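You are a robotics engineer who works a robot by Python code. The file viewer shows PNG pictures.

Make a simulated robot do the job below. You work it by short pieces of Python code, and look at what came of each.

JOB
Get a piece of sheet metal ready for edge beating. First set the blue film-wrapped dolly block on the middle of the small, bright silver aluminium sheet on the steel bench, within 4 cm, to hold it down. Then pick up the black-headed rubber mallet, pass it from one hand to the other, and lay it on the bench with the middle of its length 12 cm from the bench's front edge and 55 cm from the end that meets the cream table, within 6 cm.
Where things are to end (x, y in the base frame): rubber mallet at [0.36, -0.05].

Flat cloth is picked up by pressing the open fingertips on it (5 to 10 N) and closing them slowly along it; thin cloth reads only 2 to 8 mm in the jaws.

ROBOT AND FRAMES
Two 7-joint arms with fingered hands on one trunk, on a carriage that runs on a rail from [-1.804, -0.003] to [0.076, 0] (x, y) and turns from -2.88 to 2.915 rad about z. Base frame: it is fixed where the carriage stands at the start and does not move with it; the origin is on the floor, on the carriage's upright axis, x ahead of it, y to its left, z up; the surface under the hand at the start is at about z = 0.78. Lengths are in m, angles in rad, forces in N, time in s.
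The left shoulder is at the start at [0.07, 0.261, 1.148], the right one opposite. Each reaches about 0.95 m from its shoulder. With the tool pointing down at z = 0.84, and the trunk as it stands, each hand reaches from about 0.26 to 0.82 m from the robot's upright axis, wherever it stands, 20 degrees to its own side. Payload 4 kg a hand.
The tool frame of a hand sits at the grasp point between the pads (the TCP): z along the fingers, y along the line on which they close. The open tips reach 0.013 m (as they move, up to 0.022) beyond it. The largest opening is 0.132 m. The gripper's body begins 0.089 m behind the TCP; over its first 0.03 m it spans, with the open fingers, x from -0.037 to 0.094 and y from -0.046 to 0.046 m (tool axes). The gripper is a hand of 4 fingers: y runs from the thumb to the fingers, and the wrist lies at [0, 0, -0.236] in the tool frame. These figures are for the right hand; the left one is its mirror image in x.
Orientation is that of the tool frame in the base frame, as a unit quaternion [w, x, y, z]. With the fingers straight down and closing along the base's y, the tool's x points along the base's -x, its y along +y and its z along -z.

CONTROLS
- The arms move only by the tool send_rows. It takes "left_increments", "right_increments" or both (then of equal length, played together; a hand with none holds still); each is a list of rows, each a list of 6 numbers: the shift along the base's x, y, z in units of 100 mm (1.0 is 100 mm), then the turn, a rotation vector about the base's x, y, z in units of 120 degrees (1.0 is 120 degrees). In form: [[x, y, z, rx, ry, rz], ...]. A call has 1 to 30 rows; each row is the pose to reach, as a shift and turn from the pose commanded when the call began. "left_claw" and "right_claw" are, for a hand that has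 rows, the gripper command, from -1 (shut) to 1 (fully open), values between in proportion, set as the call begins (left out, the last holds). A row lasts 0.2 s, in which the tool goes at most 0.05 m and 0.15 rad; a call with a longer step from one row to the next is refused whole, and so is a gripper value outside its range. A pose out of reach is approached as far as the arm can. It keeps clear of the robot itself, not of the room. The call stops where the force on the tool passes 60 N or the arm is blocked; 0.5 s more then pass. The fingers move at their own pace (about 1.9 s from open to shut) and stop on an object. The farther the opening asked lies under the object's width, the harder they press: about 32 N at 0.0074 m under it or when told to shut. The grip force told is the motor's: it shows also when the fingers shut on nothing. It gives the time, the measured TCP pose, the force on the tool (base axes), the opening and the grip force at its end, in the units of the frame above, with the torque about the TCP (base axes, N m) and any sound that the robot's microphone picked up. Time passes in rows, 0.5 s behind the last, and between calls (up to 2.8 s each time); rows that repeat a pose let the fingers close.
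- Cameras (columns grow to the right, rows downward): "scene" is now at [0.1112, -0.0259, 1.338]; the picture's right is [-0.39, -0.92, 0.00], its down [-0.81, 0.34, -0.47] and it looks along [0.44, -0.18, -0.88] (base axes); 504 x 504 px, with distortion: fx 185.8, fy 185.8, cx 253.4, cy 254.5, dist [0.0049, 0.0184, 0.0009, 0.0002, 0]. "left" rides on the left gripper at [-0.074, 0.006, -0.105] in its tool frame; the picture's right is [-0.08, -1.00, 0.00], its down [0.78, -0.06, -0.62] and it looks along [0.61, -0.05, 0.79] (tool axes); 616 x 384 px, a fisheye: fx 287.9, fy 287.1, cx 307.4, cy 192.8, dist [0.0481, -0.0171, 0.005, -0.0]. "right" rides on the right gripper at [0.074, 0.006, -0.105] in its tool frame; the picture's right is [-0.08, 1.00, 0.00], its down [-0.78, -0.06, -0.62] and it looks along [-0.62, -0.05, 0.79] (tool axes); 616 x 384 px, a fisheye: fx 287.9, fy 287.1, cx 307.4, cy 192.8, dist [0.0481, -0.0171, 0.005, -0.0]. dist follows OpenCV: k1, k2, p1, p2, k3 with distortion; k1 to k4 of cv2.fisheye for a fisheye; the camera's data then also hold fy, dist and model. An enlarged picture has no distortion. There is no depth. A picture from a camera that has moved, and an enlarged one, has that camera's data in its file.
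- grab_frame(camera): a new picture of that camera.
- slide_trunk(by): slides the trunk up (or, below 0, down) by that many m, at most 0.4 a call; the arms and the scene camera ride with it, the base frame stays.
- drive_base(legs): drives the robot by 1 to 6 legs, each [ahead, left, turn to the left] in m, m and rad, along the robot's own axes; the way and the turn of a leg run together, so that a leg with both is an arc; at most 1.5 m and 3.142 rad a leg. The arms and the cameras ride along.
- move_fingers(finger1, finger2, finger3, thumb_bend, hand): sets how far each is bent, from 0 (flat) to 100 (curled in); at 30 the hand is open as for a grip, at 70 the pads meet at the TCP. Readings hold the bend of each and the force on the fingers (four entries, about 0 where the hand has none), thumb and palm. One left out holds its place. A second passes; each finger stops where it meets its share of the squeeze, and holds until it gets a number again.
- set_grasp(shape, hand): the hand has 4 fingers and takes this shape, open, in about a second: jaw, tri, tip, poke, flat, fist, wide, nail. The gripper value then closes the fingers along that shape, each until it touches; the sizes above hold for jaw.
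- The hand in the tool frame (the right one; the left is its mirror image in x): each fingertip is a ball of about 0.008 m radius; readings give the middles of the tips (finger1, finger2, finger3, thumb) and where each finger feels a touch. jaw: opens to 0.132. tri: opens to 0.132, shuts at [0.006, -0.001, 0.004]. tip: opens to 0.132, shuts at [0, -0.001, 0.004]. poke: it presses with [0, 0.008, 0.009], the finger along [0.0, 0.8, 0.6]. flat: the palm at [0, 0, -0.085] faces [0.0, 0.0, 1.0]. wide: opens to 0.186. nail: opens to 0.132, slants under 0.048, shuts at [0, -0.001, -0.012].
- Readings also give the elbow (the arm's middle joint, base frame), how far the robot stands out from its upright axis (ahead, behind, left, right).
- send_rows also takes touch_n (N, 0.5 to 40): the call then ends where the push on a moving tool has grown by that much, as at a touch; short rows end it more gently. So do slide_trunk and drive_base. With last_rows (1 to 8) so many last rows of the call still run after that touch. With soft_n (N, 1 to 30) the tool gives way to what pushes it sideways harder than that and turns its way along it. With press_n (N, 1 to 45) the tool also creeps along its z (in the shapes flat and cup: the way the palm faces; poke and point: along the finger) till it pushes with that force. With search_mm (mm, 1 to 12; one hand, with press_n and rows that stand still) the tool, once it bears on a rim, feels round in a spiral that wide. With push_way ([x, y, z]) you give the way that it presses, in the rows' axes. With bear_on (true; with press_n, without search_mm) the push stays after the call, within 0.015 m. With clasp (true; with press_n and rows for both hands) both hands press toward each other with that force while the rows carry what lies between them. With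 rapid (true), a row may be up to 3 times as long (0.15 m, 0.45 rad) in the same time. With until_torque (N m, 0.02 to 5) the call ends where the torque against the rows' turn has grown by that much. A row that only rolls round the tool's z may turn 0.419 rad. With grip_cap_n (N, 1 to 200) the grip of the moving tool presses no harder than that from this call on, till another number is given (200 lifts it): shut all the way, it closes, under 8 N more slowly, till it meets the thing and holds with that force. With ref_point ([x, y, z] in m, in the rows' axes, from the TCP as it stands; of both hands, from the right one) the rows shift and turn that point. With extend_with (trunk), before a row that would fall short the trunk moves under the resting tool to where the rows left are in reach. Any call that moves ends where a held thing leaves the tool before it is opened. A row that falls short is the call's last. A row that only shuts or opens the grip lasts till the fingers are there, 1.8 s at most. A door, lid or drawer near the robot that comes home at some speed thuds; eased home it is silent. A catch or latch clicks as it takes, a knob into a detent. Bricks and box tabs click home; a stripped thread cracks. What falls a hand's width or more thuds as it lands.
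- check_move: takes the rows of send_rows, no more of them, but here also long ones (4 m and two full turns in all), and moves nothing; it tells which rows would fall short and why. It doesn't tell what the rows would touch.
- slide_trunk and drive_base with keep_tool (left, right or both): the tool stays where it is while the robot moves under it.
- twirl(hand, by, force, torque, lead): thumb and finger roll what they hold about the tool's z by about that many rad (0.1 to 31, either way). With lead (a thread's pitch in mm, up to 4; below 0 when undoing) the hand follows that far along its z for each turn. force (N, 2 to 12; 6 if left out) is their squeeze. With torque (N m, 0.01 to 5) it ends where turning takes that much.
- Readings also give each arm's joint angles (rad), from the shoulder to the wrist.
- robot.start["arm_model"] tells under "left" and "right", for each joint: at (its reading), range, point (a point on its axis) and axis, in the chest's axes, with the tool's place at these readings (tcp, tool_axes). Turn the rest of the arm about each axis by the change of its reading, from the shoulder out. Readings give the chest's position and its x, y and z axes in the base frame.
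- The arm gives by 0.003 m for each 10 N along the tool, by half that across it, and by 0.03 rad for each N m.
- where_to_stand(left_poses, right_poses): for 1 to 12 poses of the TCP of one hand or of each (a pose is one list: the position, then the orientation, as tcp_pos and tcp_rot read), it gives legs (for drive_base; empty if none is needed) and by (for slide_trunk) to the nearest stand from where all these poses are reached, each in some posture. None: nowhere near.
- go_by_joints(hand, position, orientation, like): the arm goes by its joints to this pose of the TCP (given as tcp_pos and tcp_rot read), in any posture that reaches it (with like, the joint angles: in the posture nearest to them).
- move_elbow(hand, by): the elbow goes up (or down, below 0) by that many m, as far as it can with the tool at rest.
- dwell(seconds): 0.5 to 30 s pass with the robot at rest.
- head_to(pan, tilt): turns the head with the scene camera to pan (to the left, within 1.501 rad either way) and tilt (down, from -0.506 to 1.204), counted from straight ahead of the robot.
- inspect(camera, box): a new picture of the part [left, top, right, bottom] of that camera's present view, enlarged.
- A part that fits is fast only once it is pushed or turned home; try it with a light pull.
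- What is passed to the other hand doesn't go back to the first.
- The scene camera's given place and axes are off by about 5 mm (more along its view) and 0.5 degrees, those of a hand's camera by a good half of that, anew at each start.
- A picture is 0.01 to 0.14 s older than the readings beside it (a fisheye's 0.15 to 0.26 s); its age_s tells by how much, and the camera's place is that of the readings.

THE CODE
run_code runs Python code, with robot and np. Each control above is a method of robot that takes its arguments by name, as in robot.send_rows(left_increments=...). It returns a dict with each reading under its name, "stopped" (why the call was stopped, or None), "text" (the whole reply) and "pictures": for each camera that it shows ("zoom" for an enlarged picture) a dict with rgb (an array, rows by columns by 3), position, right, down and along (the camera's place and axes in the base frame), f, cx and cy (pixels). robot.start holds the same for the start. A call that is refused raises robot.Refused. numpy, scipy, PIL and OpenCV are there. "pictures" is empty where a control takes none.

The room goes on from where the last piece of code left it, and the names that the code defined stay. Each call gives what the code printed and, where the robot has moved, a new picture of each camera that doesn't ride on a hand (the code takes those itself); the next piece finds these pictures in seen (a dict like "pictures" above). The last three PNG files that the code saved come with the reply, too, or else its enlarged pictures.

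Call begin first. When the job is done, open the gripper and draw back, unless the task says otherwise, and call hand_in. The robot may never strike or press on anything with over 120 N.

Request:
begin()

```text
The code runs in /workdir/runs/start0.
time_s: 0.0
left_tcp_pos: [0.5823, 0.3016, 1.0196]
left_tcp_rot: [0.0, 0.0, 1.0, -0.001]
left_ft_force: [-0.7, 0.1, 0.0]
left_moment: [0.03, -0.05, 0.0]
left_gripper_width: 0.132
left_finger_force: 0.0
left_shape: jaw
left_bend: [30.0, 30.0, 30.0, 30.0]
left_finger forces: [0.1, 0.1, 0.1, 0.0, 0.1, 0.0]
left_fingertips: [[-0.0225, 0.0738, 0.004], [-0.0005, 0.0739, 0.0049], [0.0231, 0.0745, 0.0045], [-0.0003, -0.0765, 0.0044]]
left_joint angles: [1.539, 0.813, -1.211, 1.456, -1.634, 1.902, -0.944]
left_elbow: [0.3471, 0.5141, 1.1487]
right_tcp_pos: [0.597, -0.2734, 0.9276]
right_tcp_rot: [0.0, 0.0, 1.0, 0.0]
right_ft_force: [-0.2, -0.3, 0.6]
right_moment: [-0.02, -0.02, -0.02]
right_gripper_width: 0.1322
right_finger_force: 0.1
right_shape: jaw
right_bend: [30.0, 30.0, 30.0, 30.0]
right_finger forces: [0.0, 0.0, 0.1, 0.0, 0.0, 0.0]
right_fingertips: [[0.0228, 0.0739, 0.0055], [0.0003, 0.0736, 0.0049], [-0.0232, 0.0744, 0.0044], [0.0008, -0.0746, 0.0038]]
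right_joint angles: [1.189, 0.723, -1.007, 1.855, 1.368, -1.934, -0.557]
right_elbow: [0.3532, -0.4874, 1.0507]
trunk travel left (down, up): [-0.625, 0.315]
robot x, y, heading: [-0.0016, -0.0017, -0.003]
stands out: [0.682, 2.015, 0.591, 0.569]
chest position: [0.0005, -0.0001, 1.1475]
chest axes: [[1.0, 0.0, 0.0], [0.0, 1.0, 0.0], [0.0, 0.0, 1.0]]
head pan, tilt: [-0.4, 1.075]
at 0 s; pictures: scene
```

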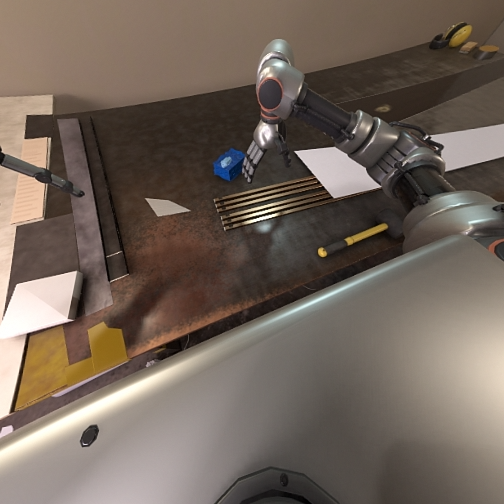

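```python
print(robot.start.keys())
import PIL.Image as I
def save(p,n,s=1):
    im=I.fromarray(p['rgb'])
    if s!=1: im=im.resize((int(im.width*s),int(im.height*s)),I.LANCZOS)
    im.save(n)
p=robot.start['pictures']['scene']
print({k:v for k,v in p.items() if k!='rgb'})
save(p,'s.png',2)
l=robot.grab_frame(camera='left');r=robot.grab_frame(camera='right')
save(l['pictures']['left'],'l.png',1.5);save(r['pictures']['right'],'r.png',1.5)
print({k:v for k,v in l['pictures']['left'].items() if k!='rgb'})
print(robot.start['arm_model'])
```

```text
dict_keys(['stopped', 'text', 'time_s', 'left_tcp_pos', 'left_tcp_rot', 'left_ft_force', 'left_moment', 'left_gripper_width', 'left_finger_force', 'left_shape', 'left_bend', 'left_finger forces', 'left_fingertips', 'left_joint angles', 'left_elbow', 'right_tcp_pos', 'right_tcp_rot', 'right_ft_force', 'right_moment', 'right_gripper_width', 'right_finger_force', 'right_shape', 'right_bend', 'right_finger forces', 'right_fingertips', 'right_joint angles', 'right_elbow', 'trunk travel left (down, up)', 'robot x, y, heading', 'stands out', 'chest position', 'chest axes', 'head pan, tilt', 'pictures', 'arm_model'])
{'position': array([ 0.1112, -0.0259,  1.338 ]), 'right': array([-0.3892, -0.9211,  0.    ]), 'down': array([-0.8106,  0.3425, -0.475 ]), 'along': array([ 0.4376, -0.1849, -0.88  ]), 'f': 185.8, 'cx': 253.4, 'cy': 254.5, 'fy': 185.8, 'dist': array([0.0049, 0.0184, 0.0009, 0.0002, 0.    ]), 'model': 'radial', 'age_s': 0.027}
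{'position': array([0.6559, 0.3054, 1.125 ]), 'right': array([ 0.0785, -0.9969, -0.0017]), 'down': array([-0.7842, -0.0628,  0.6173]), 'along': array([-0.6154, -0.0471, -0.7868]), 'f': 287.9, 'cx': 307.4, 'cy': 192.8, 'fy': 287.1, 'dist': array([ 0.0481, -0.0171,  0.005 , -0.    ]), 'model': 'fisheye', 'age_s': 0.198}
{'left': {'at': [1.53886, 0.8135, -1.21143, 1.45508, -1.63433, 1.90171, -0.94387], 'range': [[-1.15192, 2.96706], [-0.40143, 2.56563], [-2.56563, 2.56563], [0.03491, 2.51327], [-2.86234, 2.86234], [-2.00713, 2.00713], [-3.00197, 3.00197]], 'point': [[0.07, 0.1879, 0.0], [0.07, 0.261, 0.0], [0.1468, 0.3422, -0.0024], [0.3475, 0.5116, 0.0022], [0.4473, 0.4779, 0.0346], [0.5814, 0.3008, 0.1076], [0.5814, 0.3008, 0.0526]], 'axis': [[0.0, -1.0, 0.0], [0.0319, 0.0, 0.9995], [-0.6866, -0.7267, 0.0219], [0.2255, -0.2415, -0.9438], [-0.7658, 0.5549, -0.3249], [0.5867, 0.8098, 0.0002], [-0.0001, -0.0002, 1.0]], 'slides': [False, False, False, False, False, False, False], 'tcp': [0.5814, 0.3008, -0.1287], 'tool_axes': [[-1.0, 0.0, -0.0001], [0.0, 1.0, 0.0002], [0.0001, 0.0002, -1.0]]}, 'right': {'at': [1.18787, 0.72169, -1.00636, 1.85563, 1.36747, -1.93382, -0.55641], 'range': [[-1.15192, 2.96706], [-0.40143, 2.56563], [-2.56563, 2.56563], [0.03491, 2.51327], [-2.86234, 2.86234], [-2.00713, 2.00713], [-3.00197, 3.00197]], 'point': [[0.07, -0.188, 0.0], [0.07, -0.2611, 0.0], [0.1478, -0.3349, -0.0314], [0.3519, -0.4873, -0.0955], [0.4313, -0.4176, -0.0639], [0.5971, -0.2733, 0.0159], [0.5971, -0.2734, -0.0391]], 'axis': [[0.0, -1.0, 0.0], [-0.3736, 0.0, -0.9276], [0.6963, -0.6607, -0.2804], [-0.0122, -0.4016, 0.9157], [0.4931, 0.7943, 0.3549], [0.8495, -0.5276, 0.0004], [0.0003, -0.0003, -1.0]], 'slides': [False, False, False, False, False, False, False], 'tcp': [0.5972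, -0.2734, -0.2204], 'tool_axes': [[-1.0, -0.0007, -0.0003], [-0.0007, 1.0, -0.0003], [0.0003, -0.0003, -1.0]]}}
at 0 s; pictures: s.png, l.png, r.png
```

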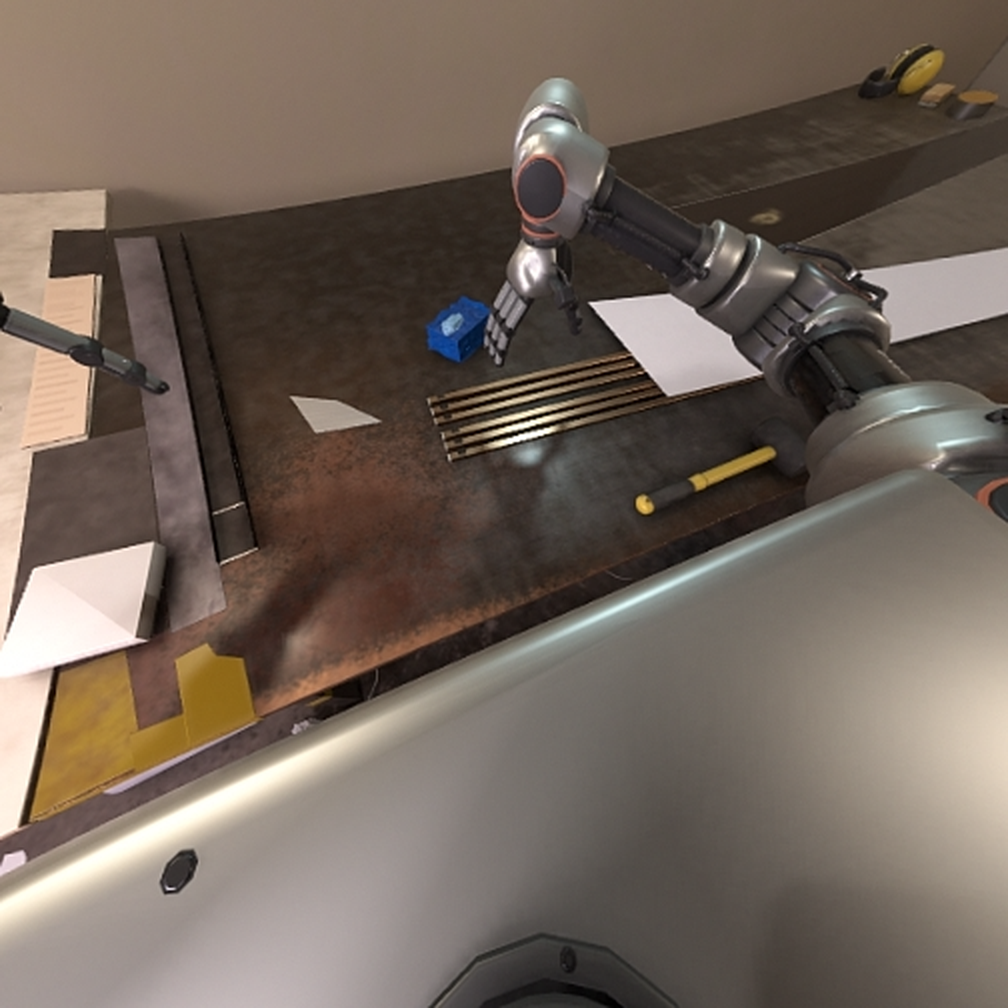

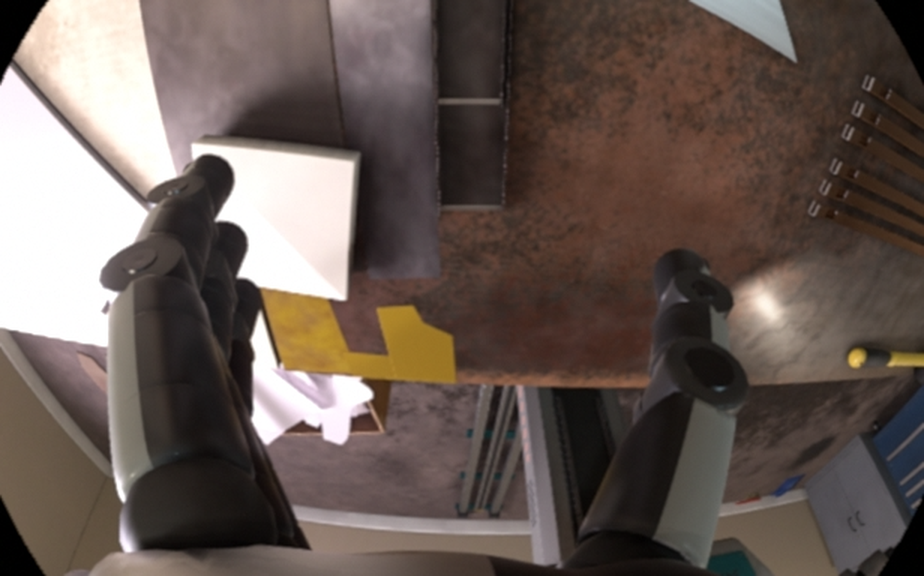

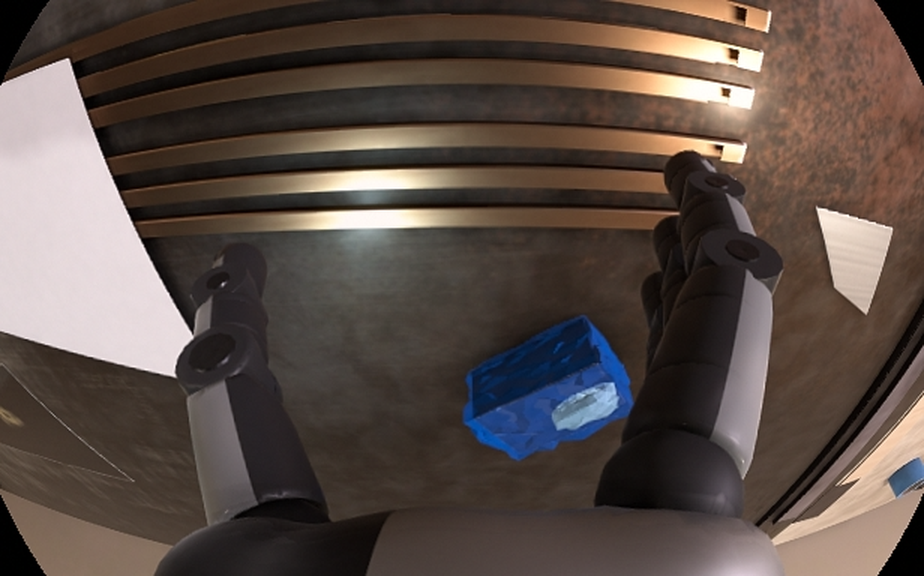

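```python
import cv2
from scipy.spatial.transform import Rotation as Ro
def Kmat(p): return np.array([[p['f'],0,p['cx']],[0,p.get('fy',p['f']),p['cy']],[0,0,1.]])
def Rc(p): return np.array([p['right'],p['down'],p['along']],float)
def proj(p,P):
    P=np.asarray(P,float).reshape(-1,3)
    C=(P-p['position'])@Rc(p).T
    m=p.get('model')
    if m=='fisheye':
        r=np.hypot(C[:,0],C[:,1])+1e-12; th=np.arctan2(r,C[:,2]); k=p['dist']
        td=th*(1+k[0]*th**2+k[1]*th**4+k[2]*th**6+k[3]*th**8)
        x=C[:,0]/r*td;y=C[:,1]/r*td
    else:
        z=np.maximum(C[:,2],1e-3); x=C[:,0]/z;y=C[:,1]/z
        if p.get('dist') is not None and len(p['dist'])==5:
            k1,k2,p1,p2,k3=p['dist'];r2=x*x+y*y;f=1+k1*r2+k2*r2*r2+k3*r2**3
            x,y=x*f+2*p1*x*y+p2*(r2+2*x*x),y*f+p1*(r2+2*y*y)+2*p2*x*y
    return np.c_[p['f']*x+p['cx'],p.get('fy',p['f'])*y+p['cy']]
def ray(p,u,v):
    pt=np.array([[[u,v]]],float);m=p.get('model')
    if m=='fisheye':
        x=(u-p['cx'])/p['f'];y=(v-p['cy'])/p['fy'];td=np.hypot(x,y);k=p['dist'];th=td
        for _ in range(30): th=td/(1+k[0]*th**2+k[1]*th**4+k[2]*th**6+k[3]*th**8)
        d=np.array([x/td*np.sin(th),y/td*np.sin(th),np.cos(th)])
    else:
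        D=p.get('dist'); D=np.zeros(5) if D is None or len(D)!=5 else np.array(D,float)
        n=cv2.undistortPointsIter(pt,Kmat(p),D,None,None,(cv2.TERM_CRITERIA_COUNT,50,0))[0,0]; d=np.array([n[0],n[1],1.])
    d=Rc(p).T@d
    return d/np.linalg.norm(d)
def onz(p,u,v,z=0.78):
    d=ray(p,u,v);o=np.array(p['position']);return o+d*(z-o[2])/d[2]
def tri(obs):
    A=np.zeros((3,3));b=np.zeros(3)
    for p,u,v in obs:
        d=ray(p,u,v);M=np.eye(3)-np.outer(d,d);A+=M;b+=M@p['position']
    X=np.linalg.solve(A,b)
    return X,[np.round(proj(p,X)[0]-[u,v],1) for p,u,v in obs]
def ortho(p,n,xr,yr,z=0.78,res=0.001,grid=0.05,gain=1.0):
    xs=np.arange(xr[1],xr[0],-res);ys=np.arange(yr[1],yr[0],-res)
    X,Y=np.meshgrid(xs,ys,indexing='ij')
    uv=proj(p,np.c_[X.ravel(),Y.ravel(),np.full(X.size,z)]).astype(np.float32).reshape(*X.shape,2)
    im=cv2.remap(np.ascontiguousarray(p['rgb']),uv[...,0],uv[...,1],cv2.INTER_CUBIC)
    im=(255*(im/255.)**(1/gain)).astype(np.uint8).copy()
    if grid:
        ov=im.copy()
        for x in np.arange(np.ceil(xr[0]/grid)*grid,xr[1],grid):
            r=int(round((xr[1]-x)/res));cv2.line(ov,(0,r),(im.shape[1],r),(0,255,0),1);cv2.putText(im,'%.2f'%x,(0,r-2),0,0.4,(255,255,0),1);cv2.putText(ov,'%.2f'%x,(0,r-2),0,0.4,(255,255,0),1)
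        for y in np.arange(np.ceil(yr[0]/grid)*grid,yr[1],grid):
            c=int(round((yr[1]-y)/res));cv2.line(ov,(c,0),(c,im.shape[0]),(0,255,0),1);cv2.putText(im,'%.2f'%y,(c+2,12),0,0.4,(255,255,0),1);cv2.putText(ov,'%.2f'%y,(c+2,12),0,0.4,(255,255,0),1)
        im=cv2.addWeighted(im,0.75,ov,0.25,0)
    I.fromarray(im).save(n);return im
S0=p;L0=l['pictures']['left'];R0=r['pictures']['right']
ortho(S0,'o.png',(0.1,1.1),(-0.9,0.7),res=0.00125,grid=0.1,gain=1.4)
ortho(R0,'o2.png',(0.45,0.95),(-0.5,0.2),res=0.0007,gain=1.4)
z=robot.inspect(camera='scene',box=[300,180,430,280]);Z=z['pictures']['zoom'];save(Z,'z.png');print({k:v for k,v in Z.items() if k!='rgb'},Z['rgb'].shape)
```

```text
{'position': array([ 0.1112, -0.0259,  1.338 ]), 'right': array([-0.3892, -0.9211,  0.    ]), 'down': array([-0.8106,  0.3425, -0.475 ]), 'along': array([ 0.4376, -0.1849, -0.88  ]), 'f': 739.2, 'cx': -185.2, 'cy': 349.3, 'age_s': 0.027} (504, 504, 3)
at 0 s; pictures: o.png, o2.png, z.png
```

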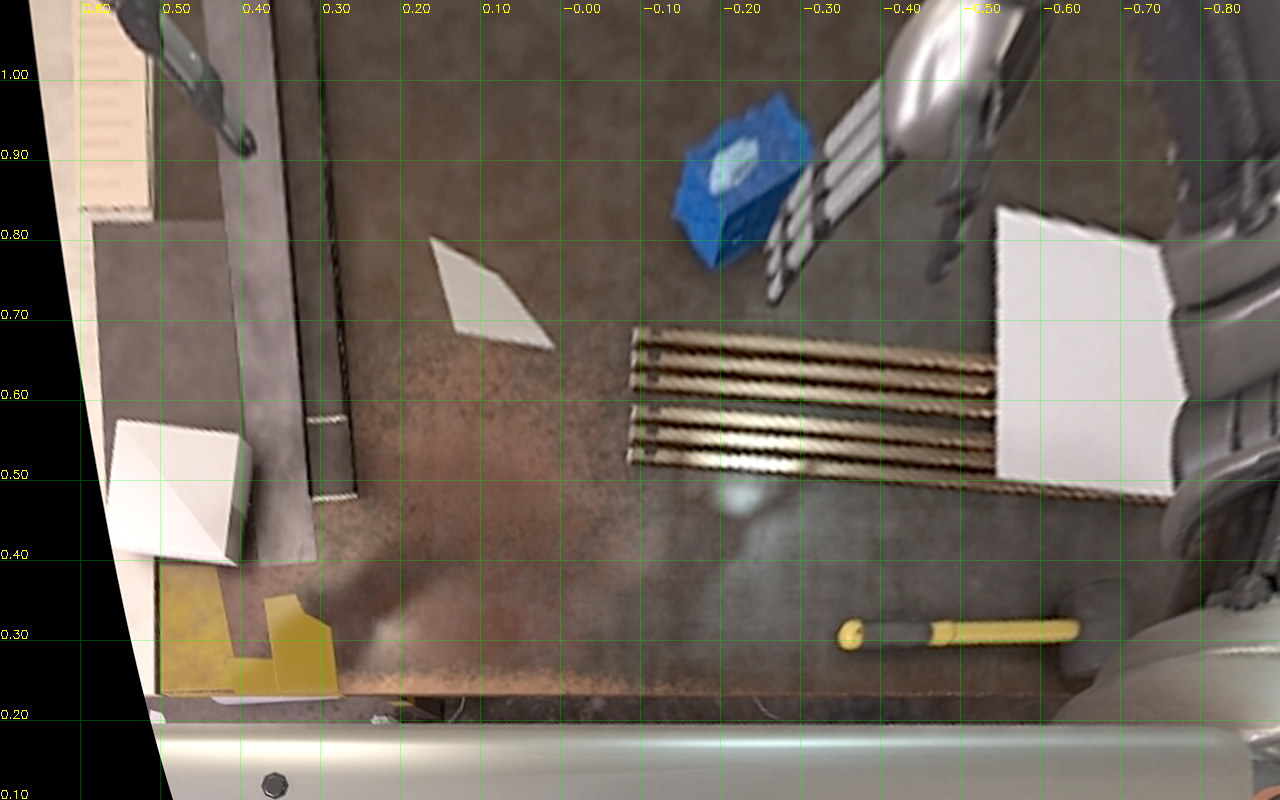

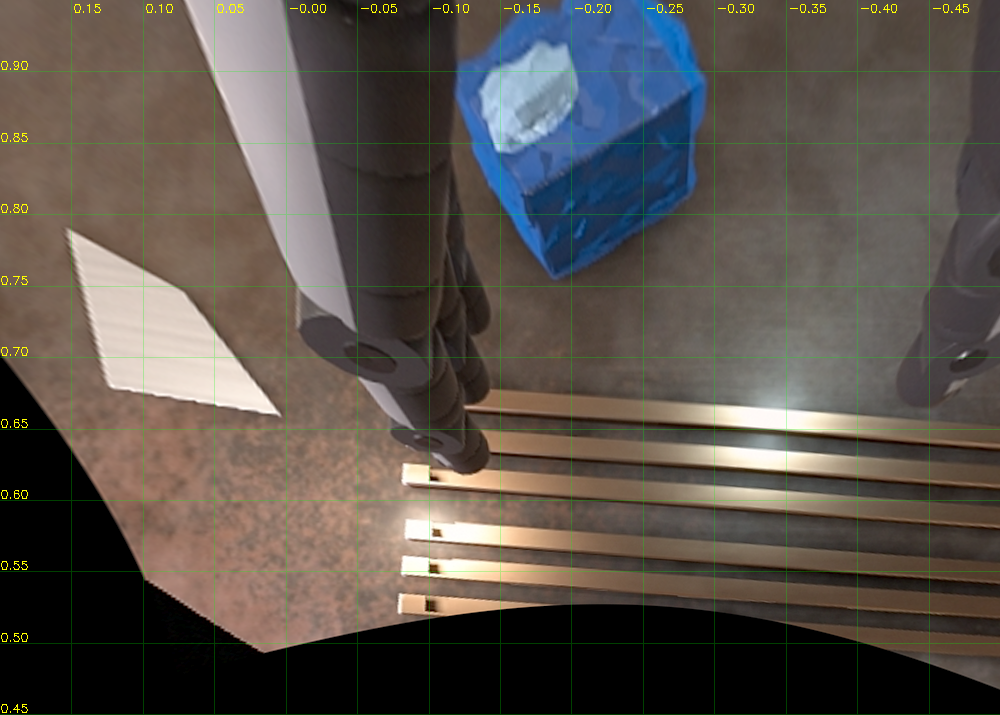

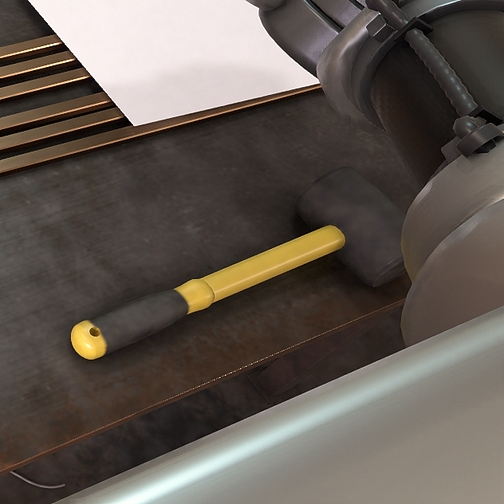

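```python
Zb=robot.inspect(camera='scene',box=[190,125,274,209])['pictures']['zoom'];save(Zb,'z1.png',2)
Zs=robot.inspect(camera='scene',box=[125,165,209,249])['pictures']['zoom'];save(Zs,'z2.png',2)
robot.head_to(pan=0.3,tilt=0.9)
S1=robot.grab_frame(camera='scene')['pictures']['scene'];save(S1,'s.png',2)
```

```text
at 1 s; pictures: scene, z1.png, z2.png, s.png
```

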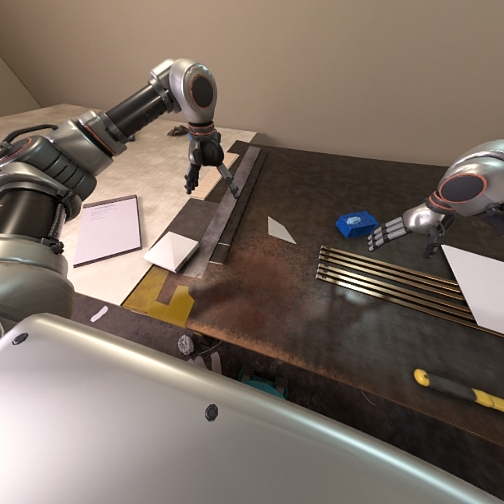

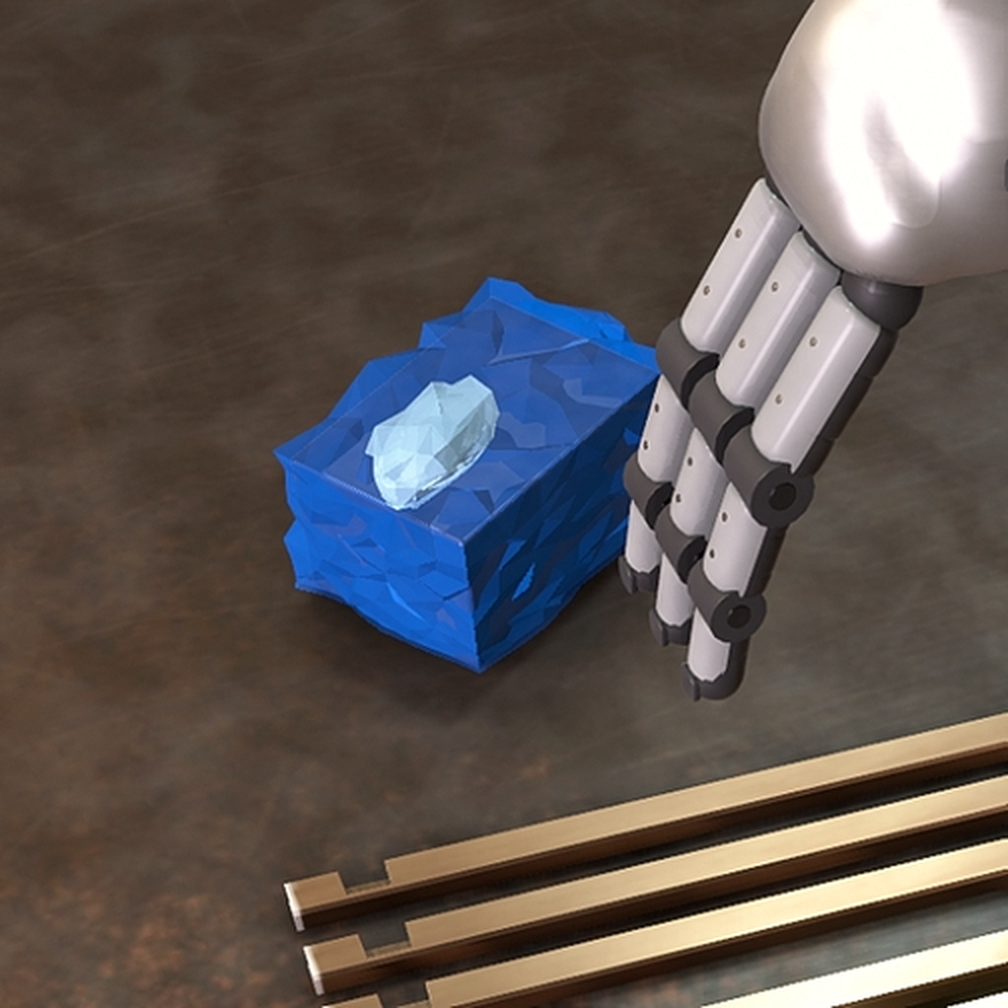

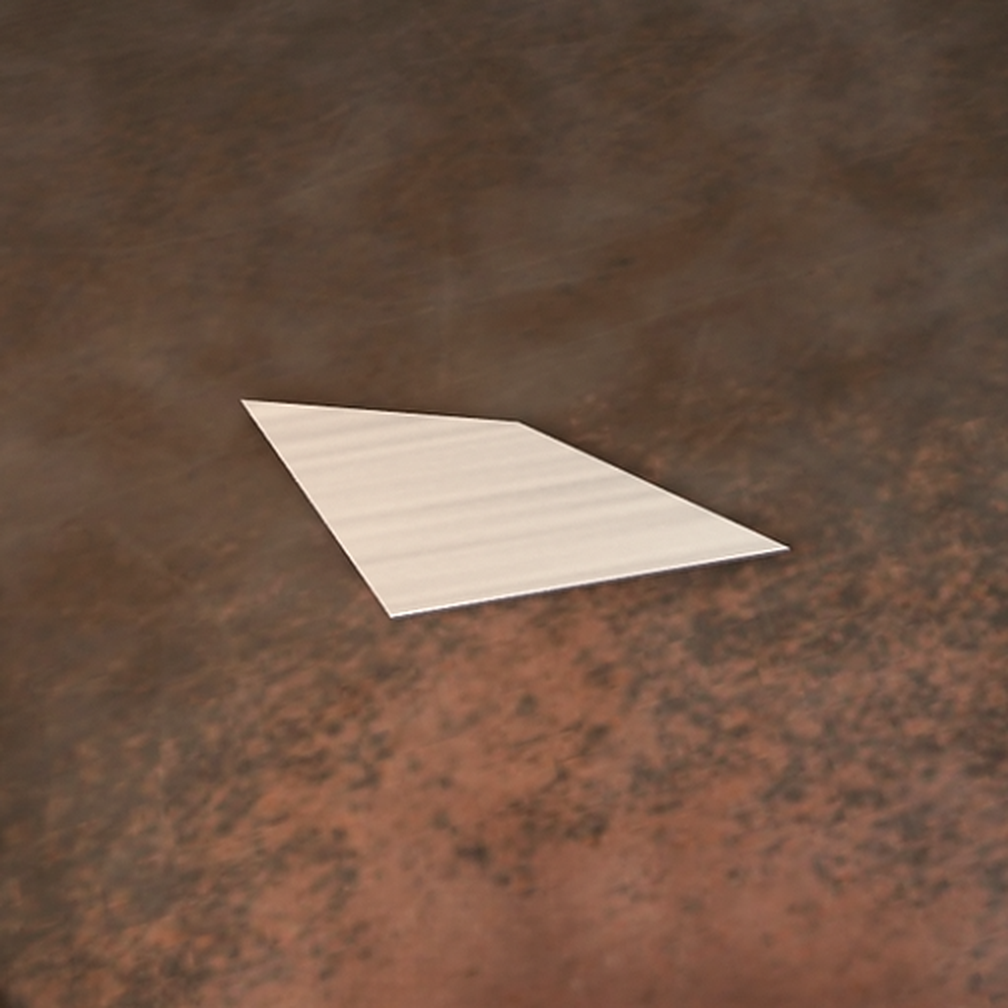

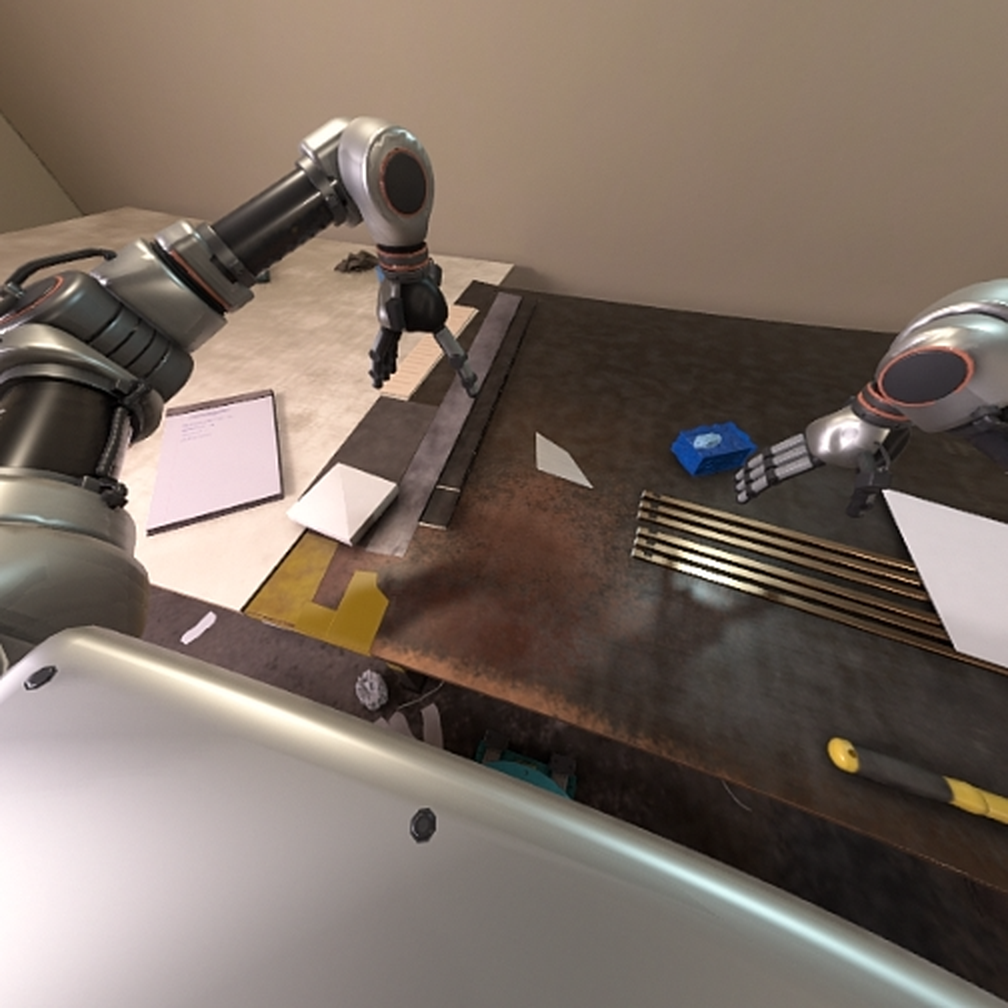

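```python
Rb=robot.inspect(camera='right',box=[295,195,435,320])['pictures']['zoom'];save(Rb,'z1.png',2);print(Rb['rgb'].shape)
for u,v in [(242,400),(520,421),(789,548),(391,616)]: print(onz(Zs,u/2,v/2))
print(tri([(Zs,789/2,548/2),(R0,817/1.5,207/1.5),(L0,796/1.5,62/1.5)]))
print(tri([(Zs,391/2,616/2),(R0,893/1.5,228/1.5)]))
print(tri([(Zs,242/2,400/2),(R0,866/1.5,315/1.5)]))
```

```text
(616, 616, 3)
[0.79906684 0.16034191 0.78      ]
[0.7527123  0.07532871 0.78      ]
[0.66262513 0.0053318  0.78      ]
[0.68428793 0.12921516 0.78      ]
(array([0.66371486, 0.00691174, 0.77831069]), [array([-2. ,  1.3]), array([-1.3,  1.8]), array([-0.2,  1.5])])
(array([0.68238065, 0.12864042, 0.77940995]), [array([1.9, 2.4]), array([0.4, 1.2])])
(array([0.79617559, 0.15978548, 0.77897635]), [array([2.3, 3.7]), array([0.3, 1.6])])
at 1 s; pictures: z1.png
```

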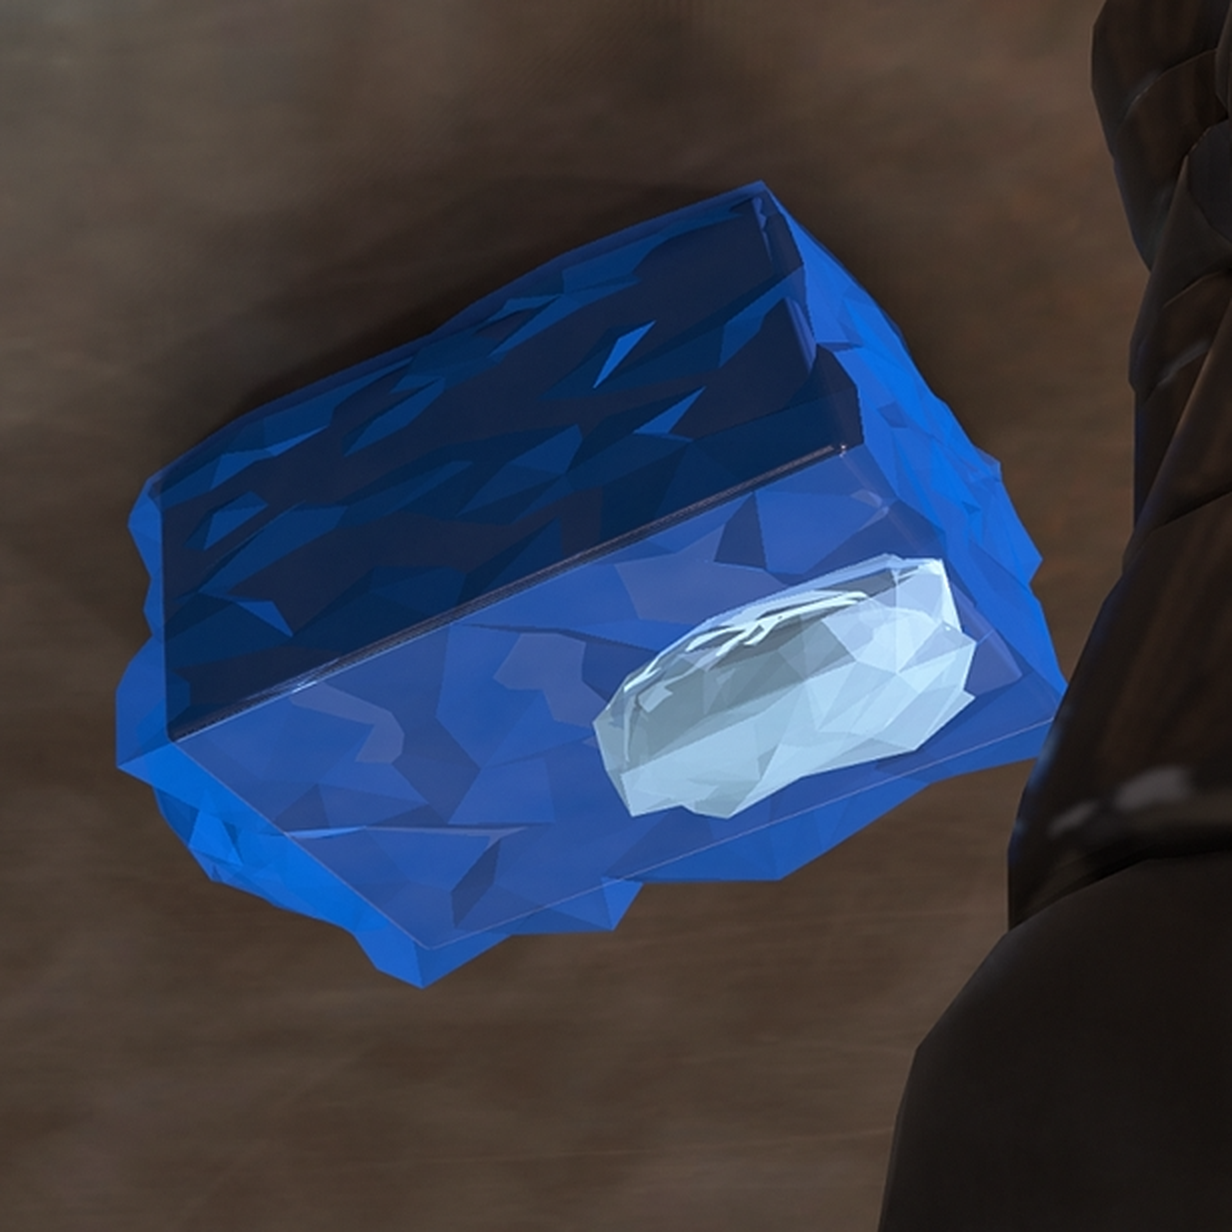

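```python
np.set_printoptions(precision=4,suppress=True,linewidth=160)
A=tri([(Zb,465/2,541/2),(Rb,846/2,452/2)]);print(A)
B=tri([(Zb,297/2,468/2),(Rb,1052/2,718/2)]);print(B)
C=tri([(Zb,495/2,297/2),(Rb,425/2,948/2)]);print(C)
print(tri([(Zb,480/2,668/2),(Rb,762/2,184/2)]))
h=np.mean([A[0][2],B[0][2],C[0][2]])
for cam,pts in [(Rb,[(846,452),(1052,718),(425,948),(172,740)]),(Zb,[(465,541),(297,468),(495,297)])]:
    Q=np.array([onz(cam,u/2,v/2,h) for u,v in pts]);print(Q)
Q=np.array([onz(Rb,u/2,v/2,h) for u,v in [(846,452),(1052,718),(425,948),(172,740)]])
print(Q.mean(0),np.linalg.norm(Q[1]-Q[0]),np.linalg.norm(Q[3]-Q[0]),np.degrees(np.arctan2(*(Q[1]-Q[0]+Q[2]-Q[3])[1::-1])),np.degrees(np.arctan2(*(Q[3]-Q[0]+Q[2]-Q[1])[1::-1])))
P=np.array([[0.7975,0.160],[0.751,0.0755],[0.663,0.006],[0.683,0.129]])
x,y=P.T;x1,y1=np.roll(x,-1),np.roll(y,-1);cr=x*y1-x1*y;Ar=cr.sum()/2
print('centroid',((x+x1)*cr).sum()/6/Ar,((y+y1)*cr).sum()/6/Ar,'mean',P.mean(0),'bbox',(P.min(0)+P.max(0))/2)
```

```text
(array([ 0.7511, -0.1893,  0.8389]), [array([0.8, 2.1]), array([1.2, 5.3])])
(array([ 0.8176, -0.1498,  0.8335]), [array([0.4, 1.3]), array([0.4, 3. ])])
(array([ 0.8697, -0.242 ,  0.8387]), [array([0.4, 5.4]), array([-1. , 11.3])])
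(array([ 0.7499, -0.1884,  0.7886]), [array([1. , 1.6]), array([1.5, 3.9])])
[[ 0.7512 -0.1891  0.837 ]
 [ 0.8109 -0.1523  0.837 ]
 [ 0.8658 -0.2415  0.837 ]
 [ 0.8066 -0.2789  0.837 ]]
[[ 0.7557 -0.1901  0.837 ]
 [ 0.8141 -0.1492  0.837 ]
 [ 0.8784 -0.2447  0.837 ]]
[ 0.8086 -0.2154  0.837 ] 0.07017267518866666 0.10553546440059208 31.928094587958377 -58.39263990134777
centroid 0.7198938013235036 0.094089680821459 mean [0.7236 0.0926] bbox [0.7303 0.083 ]
at 1 s; pictures: none, as the robot has not moved
```

```python
def q2R(q): return Ro.from_quat([q[1],q[2],q[3],q[0]])
def R2q(R):
    q=R.as_quat();return [float(q[3]),float(q[0]),float(q[1]),float(q[2])]
def frame(y,z):
    z=np.array(z,float);z/=np.linalg.norm(z);y=np.array(y,float);y=y-z*(y@z);y/=np.linalg.norm(y);x=np.cross(y,z)
    return Ro.from_matrix(np.c_[x,y,z])
def down(ang): a=np.radians(ang);return frame([np.cos(a),np.sin(a),0],[0,0,-1])
def pose(p,R): return [float(v) for v in p]+R2q(R)
st=robot.dwell(seconds=0.5)
for ang in (32,212):
    ps=[pose([0.81,-0.215,0.81],down(ang)),pose([0.81,-0.215,0.93],down(ang)),pose([0.72,0.093,0.81],down(ang+20)),pose([0.72,0.093,0.93],down(ang+20))]
    w=robot.where_to_stand(right_poses=ps);print(ang,w['text'])
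def inc(p0,R0,p,R): return list((np.array(p)-p0)/0.1)+list((R*R0.inv()).as_rotvec()/np.radians(120))
p0=np.array(st['right_tcp_pos']);R0_=q2R(st['right_tcp_rot'])
rows=[inc(p0,R0_,[0.81,-0.215,0.93],down(32)),inc(p0,R0_,[0.81,-0.215,0.81],down(32)),inc(p0,R0_,[0.81,-0.215,0.93],down(32)),inc(p0,R0_,[0.72,0.093,0.9],down(50)),inc(p0,R0_,[0.72,0.093,0.81],down(50))]
print(robot.check_move(right_increments=[[float(v) for v in r] for r in rows])['text'])
```

```text
32 legs: [[0.073, 0.0001, 0.0], [0.0, 0.0, 0.524]]
by: 0.0
212 legs: [[0.073, 0.0001, 0.0], [0.0, 0.0, 0.524]]
by: 0.0
right hand would fall short: row 1, 2, 3, 4, 5 (row 1: the arm is stretched; short by 0.026 m and 0.122 rad; no clear posture reaches the last pose from here; it does with the tool turned by [0.401, -0.332, 0.0] rad about the base axes; with extend_with the robot looks for a place from which the rows are in reach)
right fingertips at the last pose, as now bent (base frame): [[0.75, 0.164, 0.805], [0.768, 0.15, 0.805], [0.785, 0.135, 0.805], [0.672, 0.035, 0.806]]
at 2 s; pictures: scene
```

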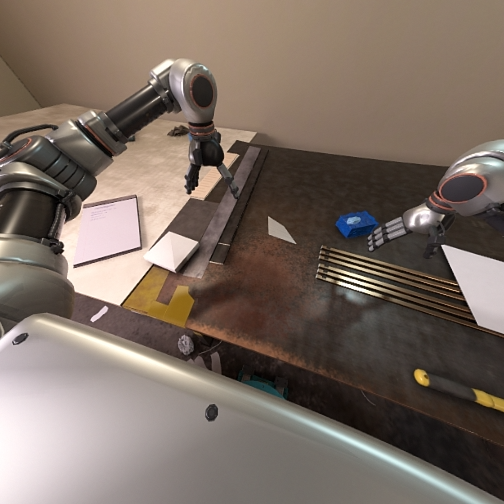

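```python
def brief(r,hs=('left','right')):
    print('t',r['time_s'],'stopped:',r['stopped'])
    for h in hs:
        print(' ',h,'p',r[h+'_tcp_pos'],'q',r[h+'_tcp_rot'],'F',r[h+'_ft_force'],'M',r[h+'_moment'],'w',r[h+'_gripper_width'],'gf',r[h+'_finger_force'],'ff',r[h+'_finger forces'],'\n     j',r[h+'_joint angles'],'elb',r[h+'_elbow'])
    ex=[ln for ln in r['text'].split('\n') if not any(ln.startswith(k) for k in ('left_','right_','time_s','trunk travel','robot x','stands out','chest','head pan'))]
    if ex: print('  ',' | '.join(ex))
cmd={}
def sync(r,hs=('left','right')):
    global st; st=r
    for h in hs: cmd[h]=(np.array(r[h+'_tcp_pos'],float),q2R(r[h+'_tcp_rot']))
sync(st)
def mkrows(h,p,R,n=None,step=0.03,rs=0.1,smooth=True):
    p0,R0=cmd[h];p=p0 if p is None else np.array(p,float);R=R0 if R is None else R
    d=p-p0;rv=(R*R0.inv()).as_rotvec()
    if n is None: n=int(min(30,max(1,np.ceil(max(np.linalg.norm(d)/step,np.linalg.norm(rv)/rs)*(1.5 if smooth else 1)))))
    ts=np.arange(1,n+1)/n
    if smooth and n>2: ts=ts*ts*(3-2*ts)
    return [[float(v) for v in np.r_[d*t/0.1,rv*t/np.radians(120)]] for t in ts],(p,R)
def mv(h,p=None,R=None,n=None,step=0.03,rs=0.1,claw=None,hold=0,smooth=True,quiet=False,**kw):
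    global st
    rows,tg=mkrows(h,p,R,n,step,rs,smooth)
    rows=(rows+[rows[-1]]*hold)[:30]
    a={h+'_increments':rows}
    if claw is not None: a[h+'_claw']=claw
    r=robot.send_rows(**a,**kw)
    sync(r,(h,))
    if not quiet: brief(r,(h,))
    return r
def chk(h,lst):
    p0,R0=cmd[h]
    rows=[[float(v) for v in inc(p0,R0,p,R)] for p,R in lst]
    print(robot.check_move(**{h+'_increments':rows})['text'])
def cam(c,n=None,s=1.5):
    p=robot.grab_frame(camera=c)['pictures'][c]
    if n: save(p,n,s)
    return p
mv('right',[0.56,-0.273,1.0])
Rl=Ro.from_rotvec([0,0,0.4])*Ro.from_rotvec([0,0.6,0])*cmd['left'][1]
chk('left',[([0.50,0.30,1.0],Rl)])
```

```text
t 3.4 stopped: None
  right p [0.5592, -0.2733, 0.9996] q [0.0, 0.0, 1.0, 0.0] F [0.1, 0.8, -0.2] M [0.01, 0.05, 0.01] w 0.1322 gf 0.0 ff [0.0, 0.0, 0.0, 0.0, 0.0, 0.1] 
     j [1.445, 0.834, -1.169, 1.984, 1.616, -1.887, -0.431] elb [0.3412, -0.5168, 1.1319]
   right joints allow a turn about the tool's z of: [3.316, -2.443]
every row is in reach
left fingertips at the last pose, as now bent (base frame): [[0.485, 0.374, 0.982], [0.468, 0.366, 0.995], [0.45, 0.359, 1.008], [0.527, 0.228, 0.996]]
at 3 s; pictures: scene
```

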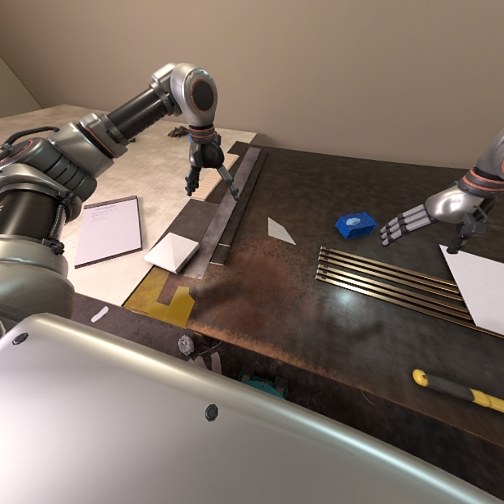

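```python
Rl=Ro.from_rotvec([0,0,0.5])*Ro.from_rotvec([0,0.35,0])*cmd['left'][1]
mv('left',[0.50,0.30,1.0],Rl)
L1=cam('left','l.png',2)
```

```text
t 5.6 stopped: None
  left p [0.4982, 0.2997, 0.9969] q [-0.168, -0.242, 0.955, -0.042] F [-0.2, 0.1, 0.6] M [0.0, 0.0, 0.0] w 0.1321 gf 0.1 ff [0.0, 0.0, 0.1, 0.1, 0.0, 0.0] 
     j [1.56, 0.935, -1.422, 1.525, -1.264, 1.864, -0.415] elb [0.3162, 0.5421, 1.1539]
   left joints allow a turn about the tool's z of: [2.618, -3.491]
at 6 s; pictures: scene, l.png
```

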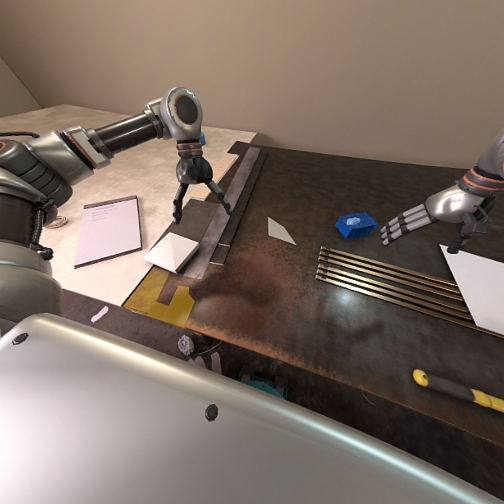

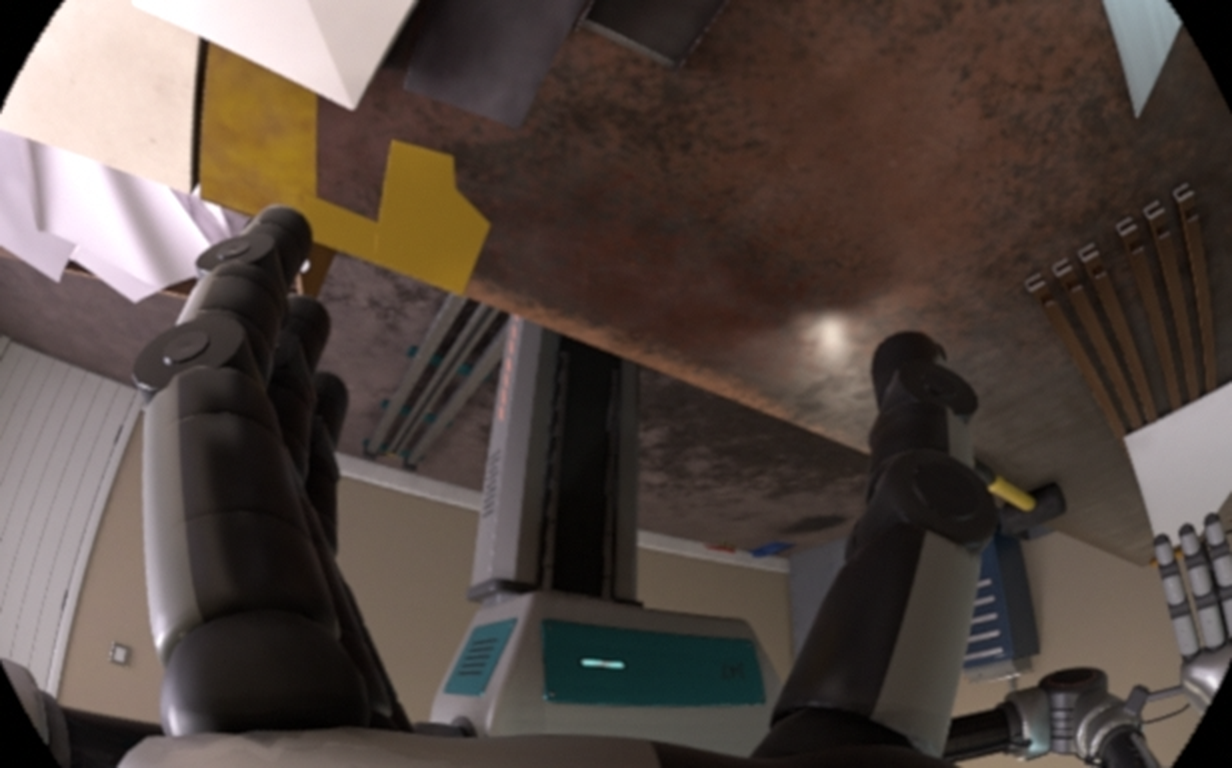

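```python
mv('left',[0.50,0.33,1.03],down(90))
r=robot.drive_base(legs=[[0.07,0,0],[0,0,0.5]]);sync(r);brief(r);print(r['robot x, y, heading'],r['chest position'])
robot.head_to(pan=-0.5,tilt=0.95)
chk('right',[([0.81,-0.215,0.93],down(32)),([0.81,-0.215,0.81],down(32)),([0.81,-0.215,0.9],down(32)),([0.72,0.093,0.9],down(50)),([0.72,0.093,0.81],down(50))])
```

```text
t 8.1 stopped: None
  left p [0.4998, 0.3302, 1.0327] q [-0.002, -0.003, 1.0, 0.0] F [-0.1, -0.8, 0.3] M [0.02, -0.02, -0.02] w 0.1321 gf 0.0 ff [0.1, 0.1, 0.1, 0.1, 0.1, 0.1] 
     j [1.651, 1.033, -1.353, 1.742, -1.475, 1.848, -0.838] elb [0.2878, 0.5683, 1.1761]
   left joints allow a turn about the tool's z of: [2.094, -3.84]
t 10.9 stopped: None
  left p [0.3519, 0.529, 1.0313] q [-0.001, -0.251, 0.968, -0.001] F [0.4, 0.0, 0.1] M [-0.02, 0.01, 0.01] w 0.1321 gf 0.1 ff [0.0, 0.0, 0.0, 0.0, 0.0, 0.0] 
     j [1.651, 1.033, -1.353, 1.742, -1.475, 1.848, -0.838] elb [0.0529, 0.631, 1.1739]
  right p [0.6945, 0.0302, 0.9982] q [0.0, -0.248, 0.969, 0.0] F [0.5, -0.2, 0.5] M [-0.01, -0.02, 0.02] w 0.1322 gf 0.1 ff [0.1, 0.1, 0.0, 0.0, 0.0, 0.1] 
     j [1.449, 0.833, -1.171, 1.983, 1.62, -1.887, -0.431] elb [0.6221, -0.2898, 1.1326]
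[0.0704, 0.0015, 0.499] [0.0714, -0.0003, 1.1517]
every row is in reach
right fingertips at the last pose, as now bent (base frame): [[0.749, 0.164, 0.805], [0.767, 0.149, 0.805], [0.784, 0.134, 0.805], [0.671, 0.035, 0.807]]
at 12 s; pictures: scene
```

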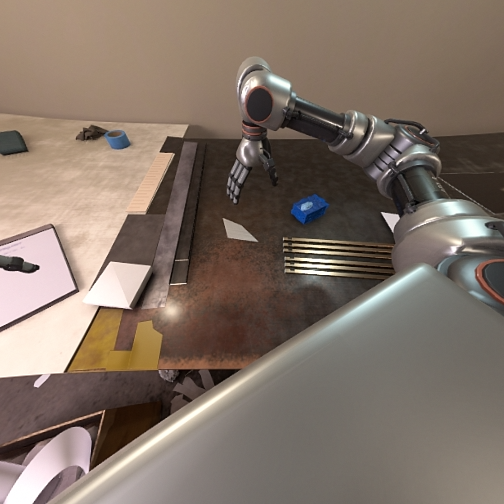

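```python
S2=cam('scene')
Zb2=robot.inspect(camera='scene',box=[268,168,352,252])['pictures']['zoom'];save(Zb2,'z1.png',2)
mv('right',[0.81,-0.215,0.93],down(32))
R1=cam('right','r.png',2)
print(proj(R1,Q)*2)
```

```text
t 17.3 stopped: None
  right p [0.8096, -0.2159, 0.9311] q [0.0, 0.483, 0.875, 0.001] F [-0.1, -0.3, 0.7] M [0.02, -0.03, 0.03] w 0.1322 gf 0.0 ff [0.0, 0.0, 0.0, 0.0, 0.0, 0.0] 
     j [1.353, 1.272, -1.272, 1.759, 1.524, -1.67, 0.415] elb [0.5467, -0.4345, 1.1359]
   right joints allow a turn about the tool's z of: [2.443, -3.316]
[[496.152   69.5768]
 [709.2078  53.8647]
 [707.8962 321.3489]
 [537.8319 332.6596]]
at 17 s; pictures: scene, z1.png, r.png
```

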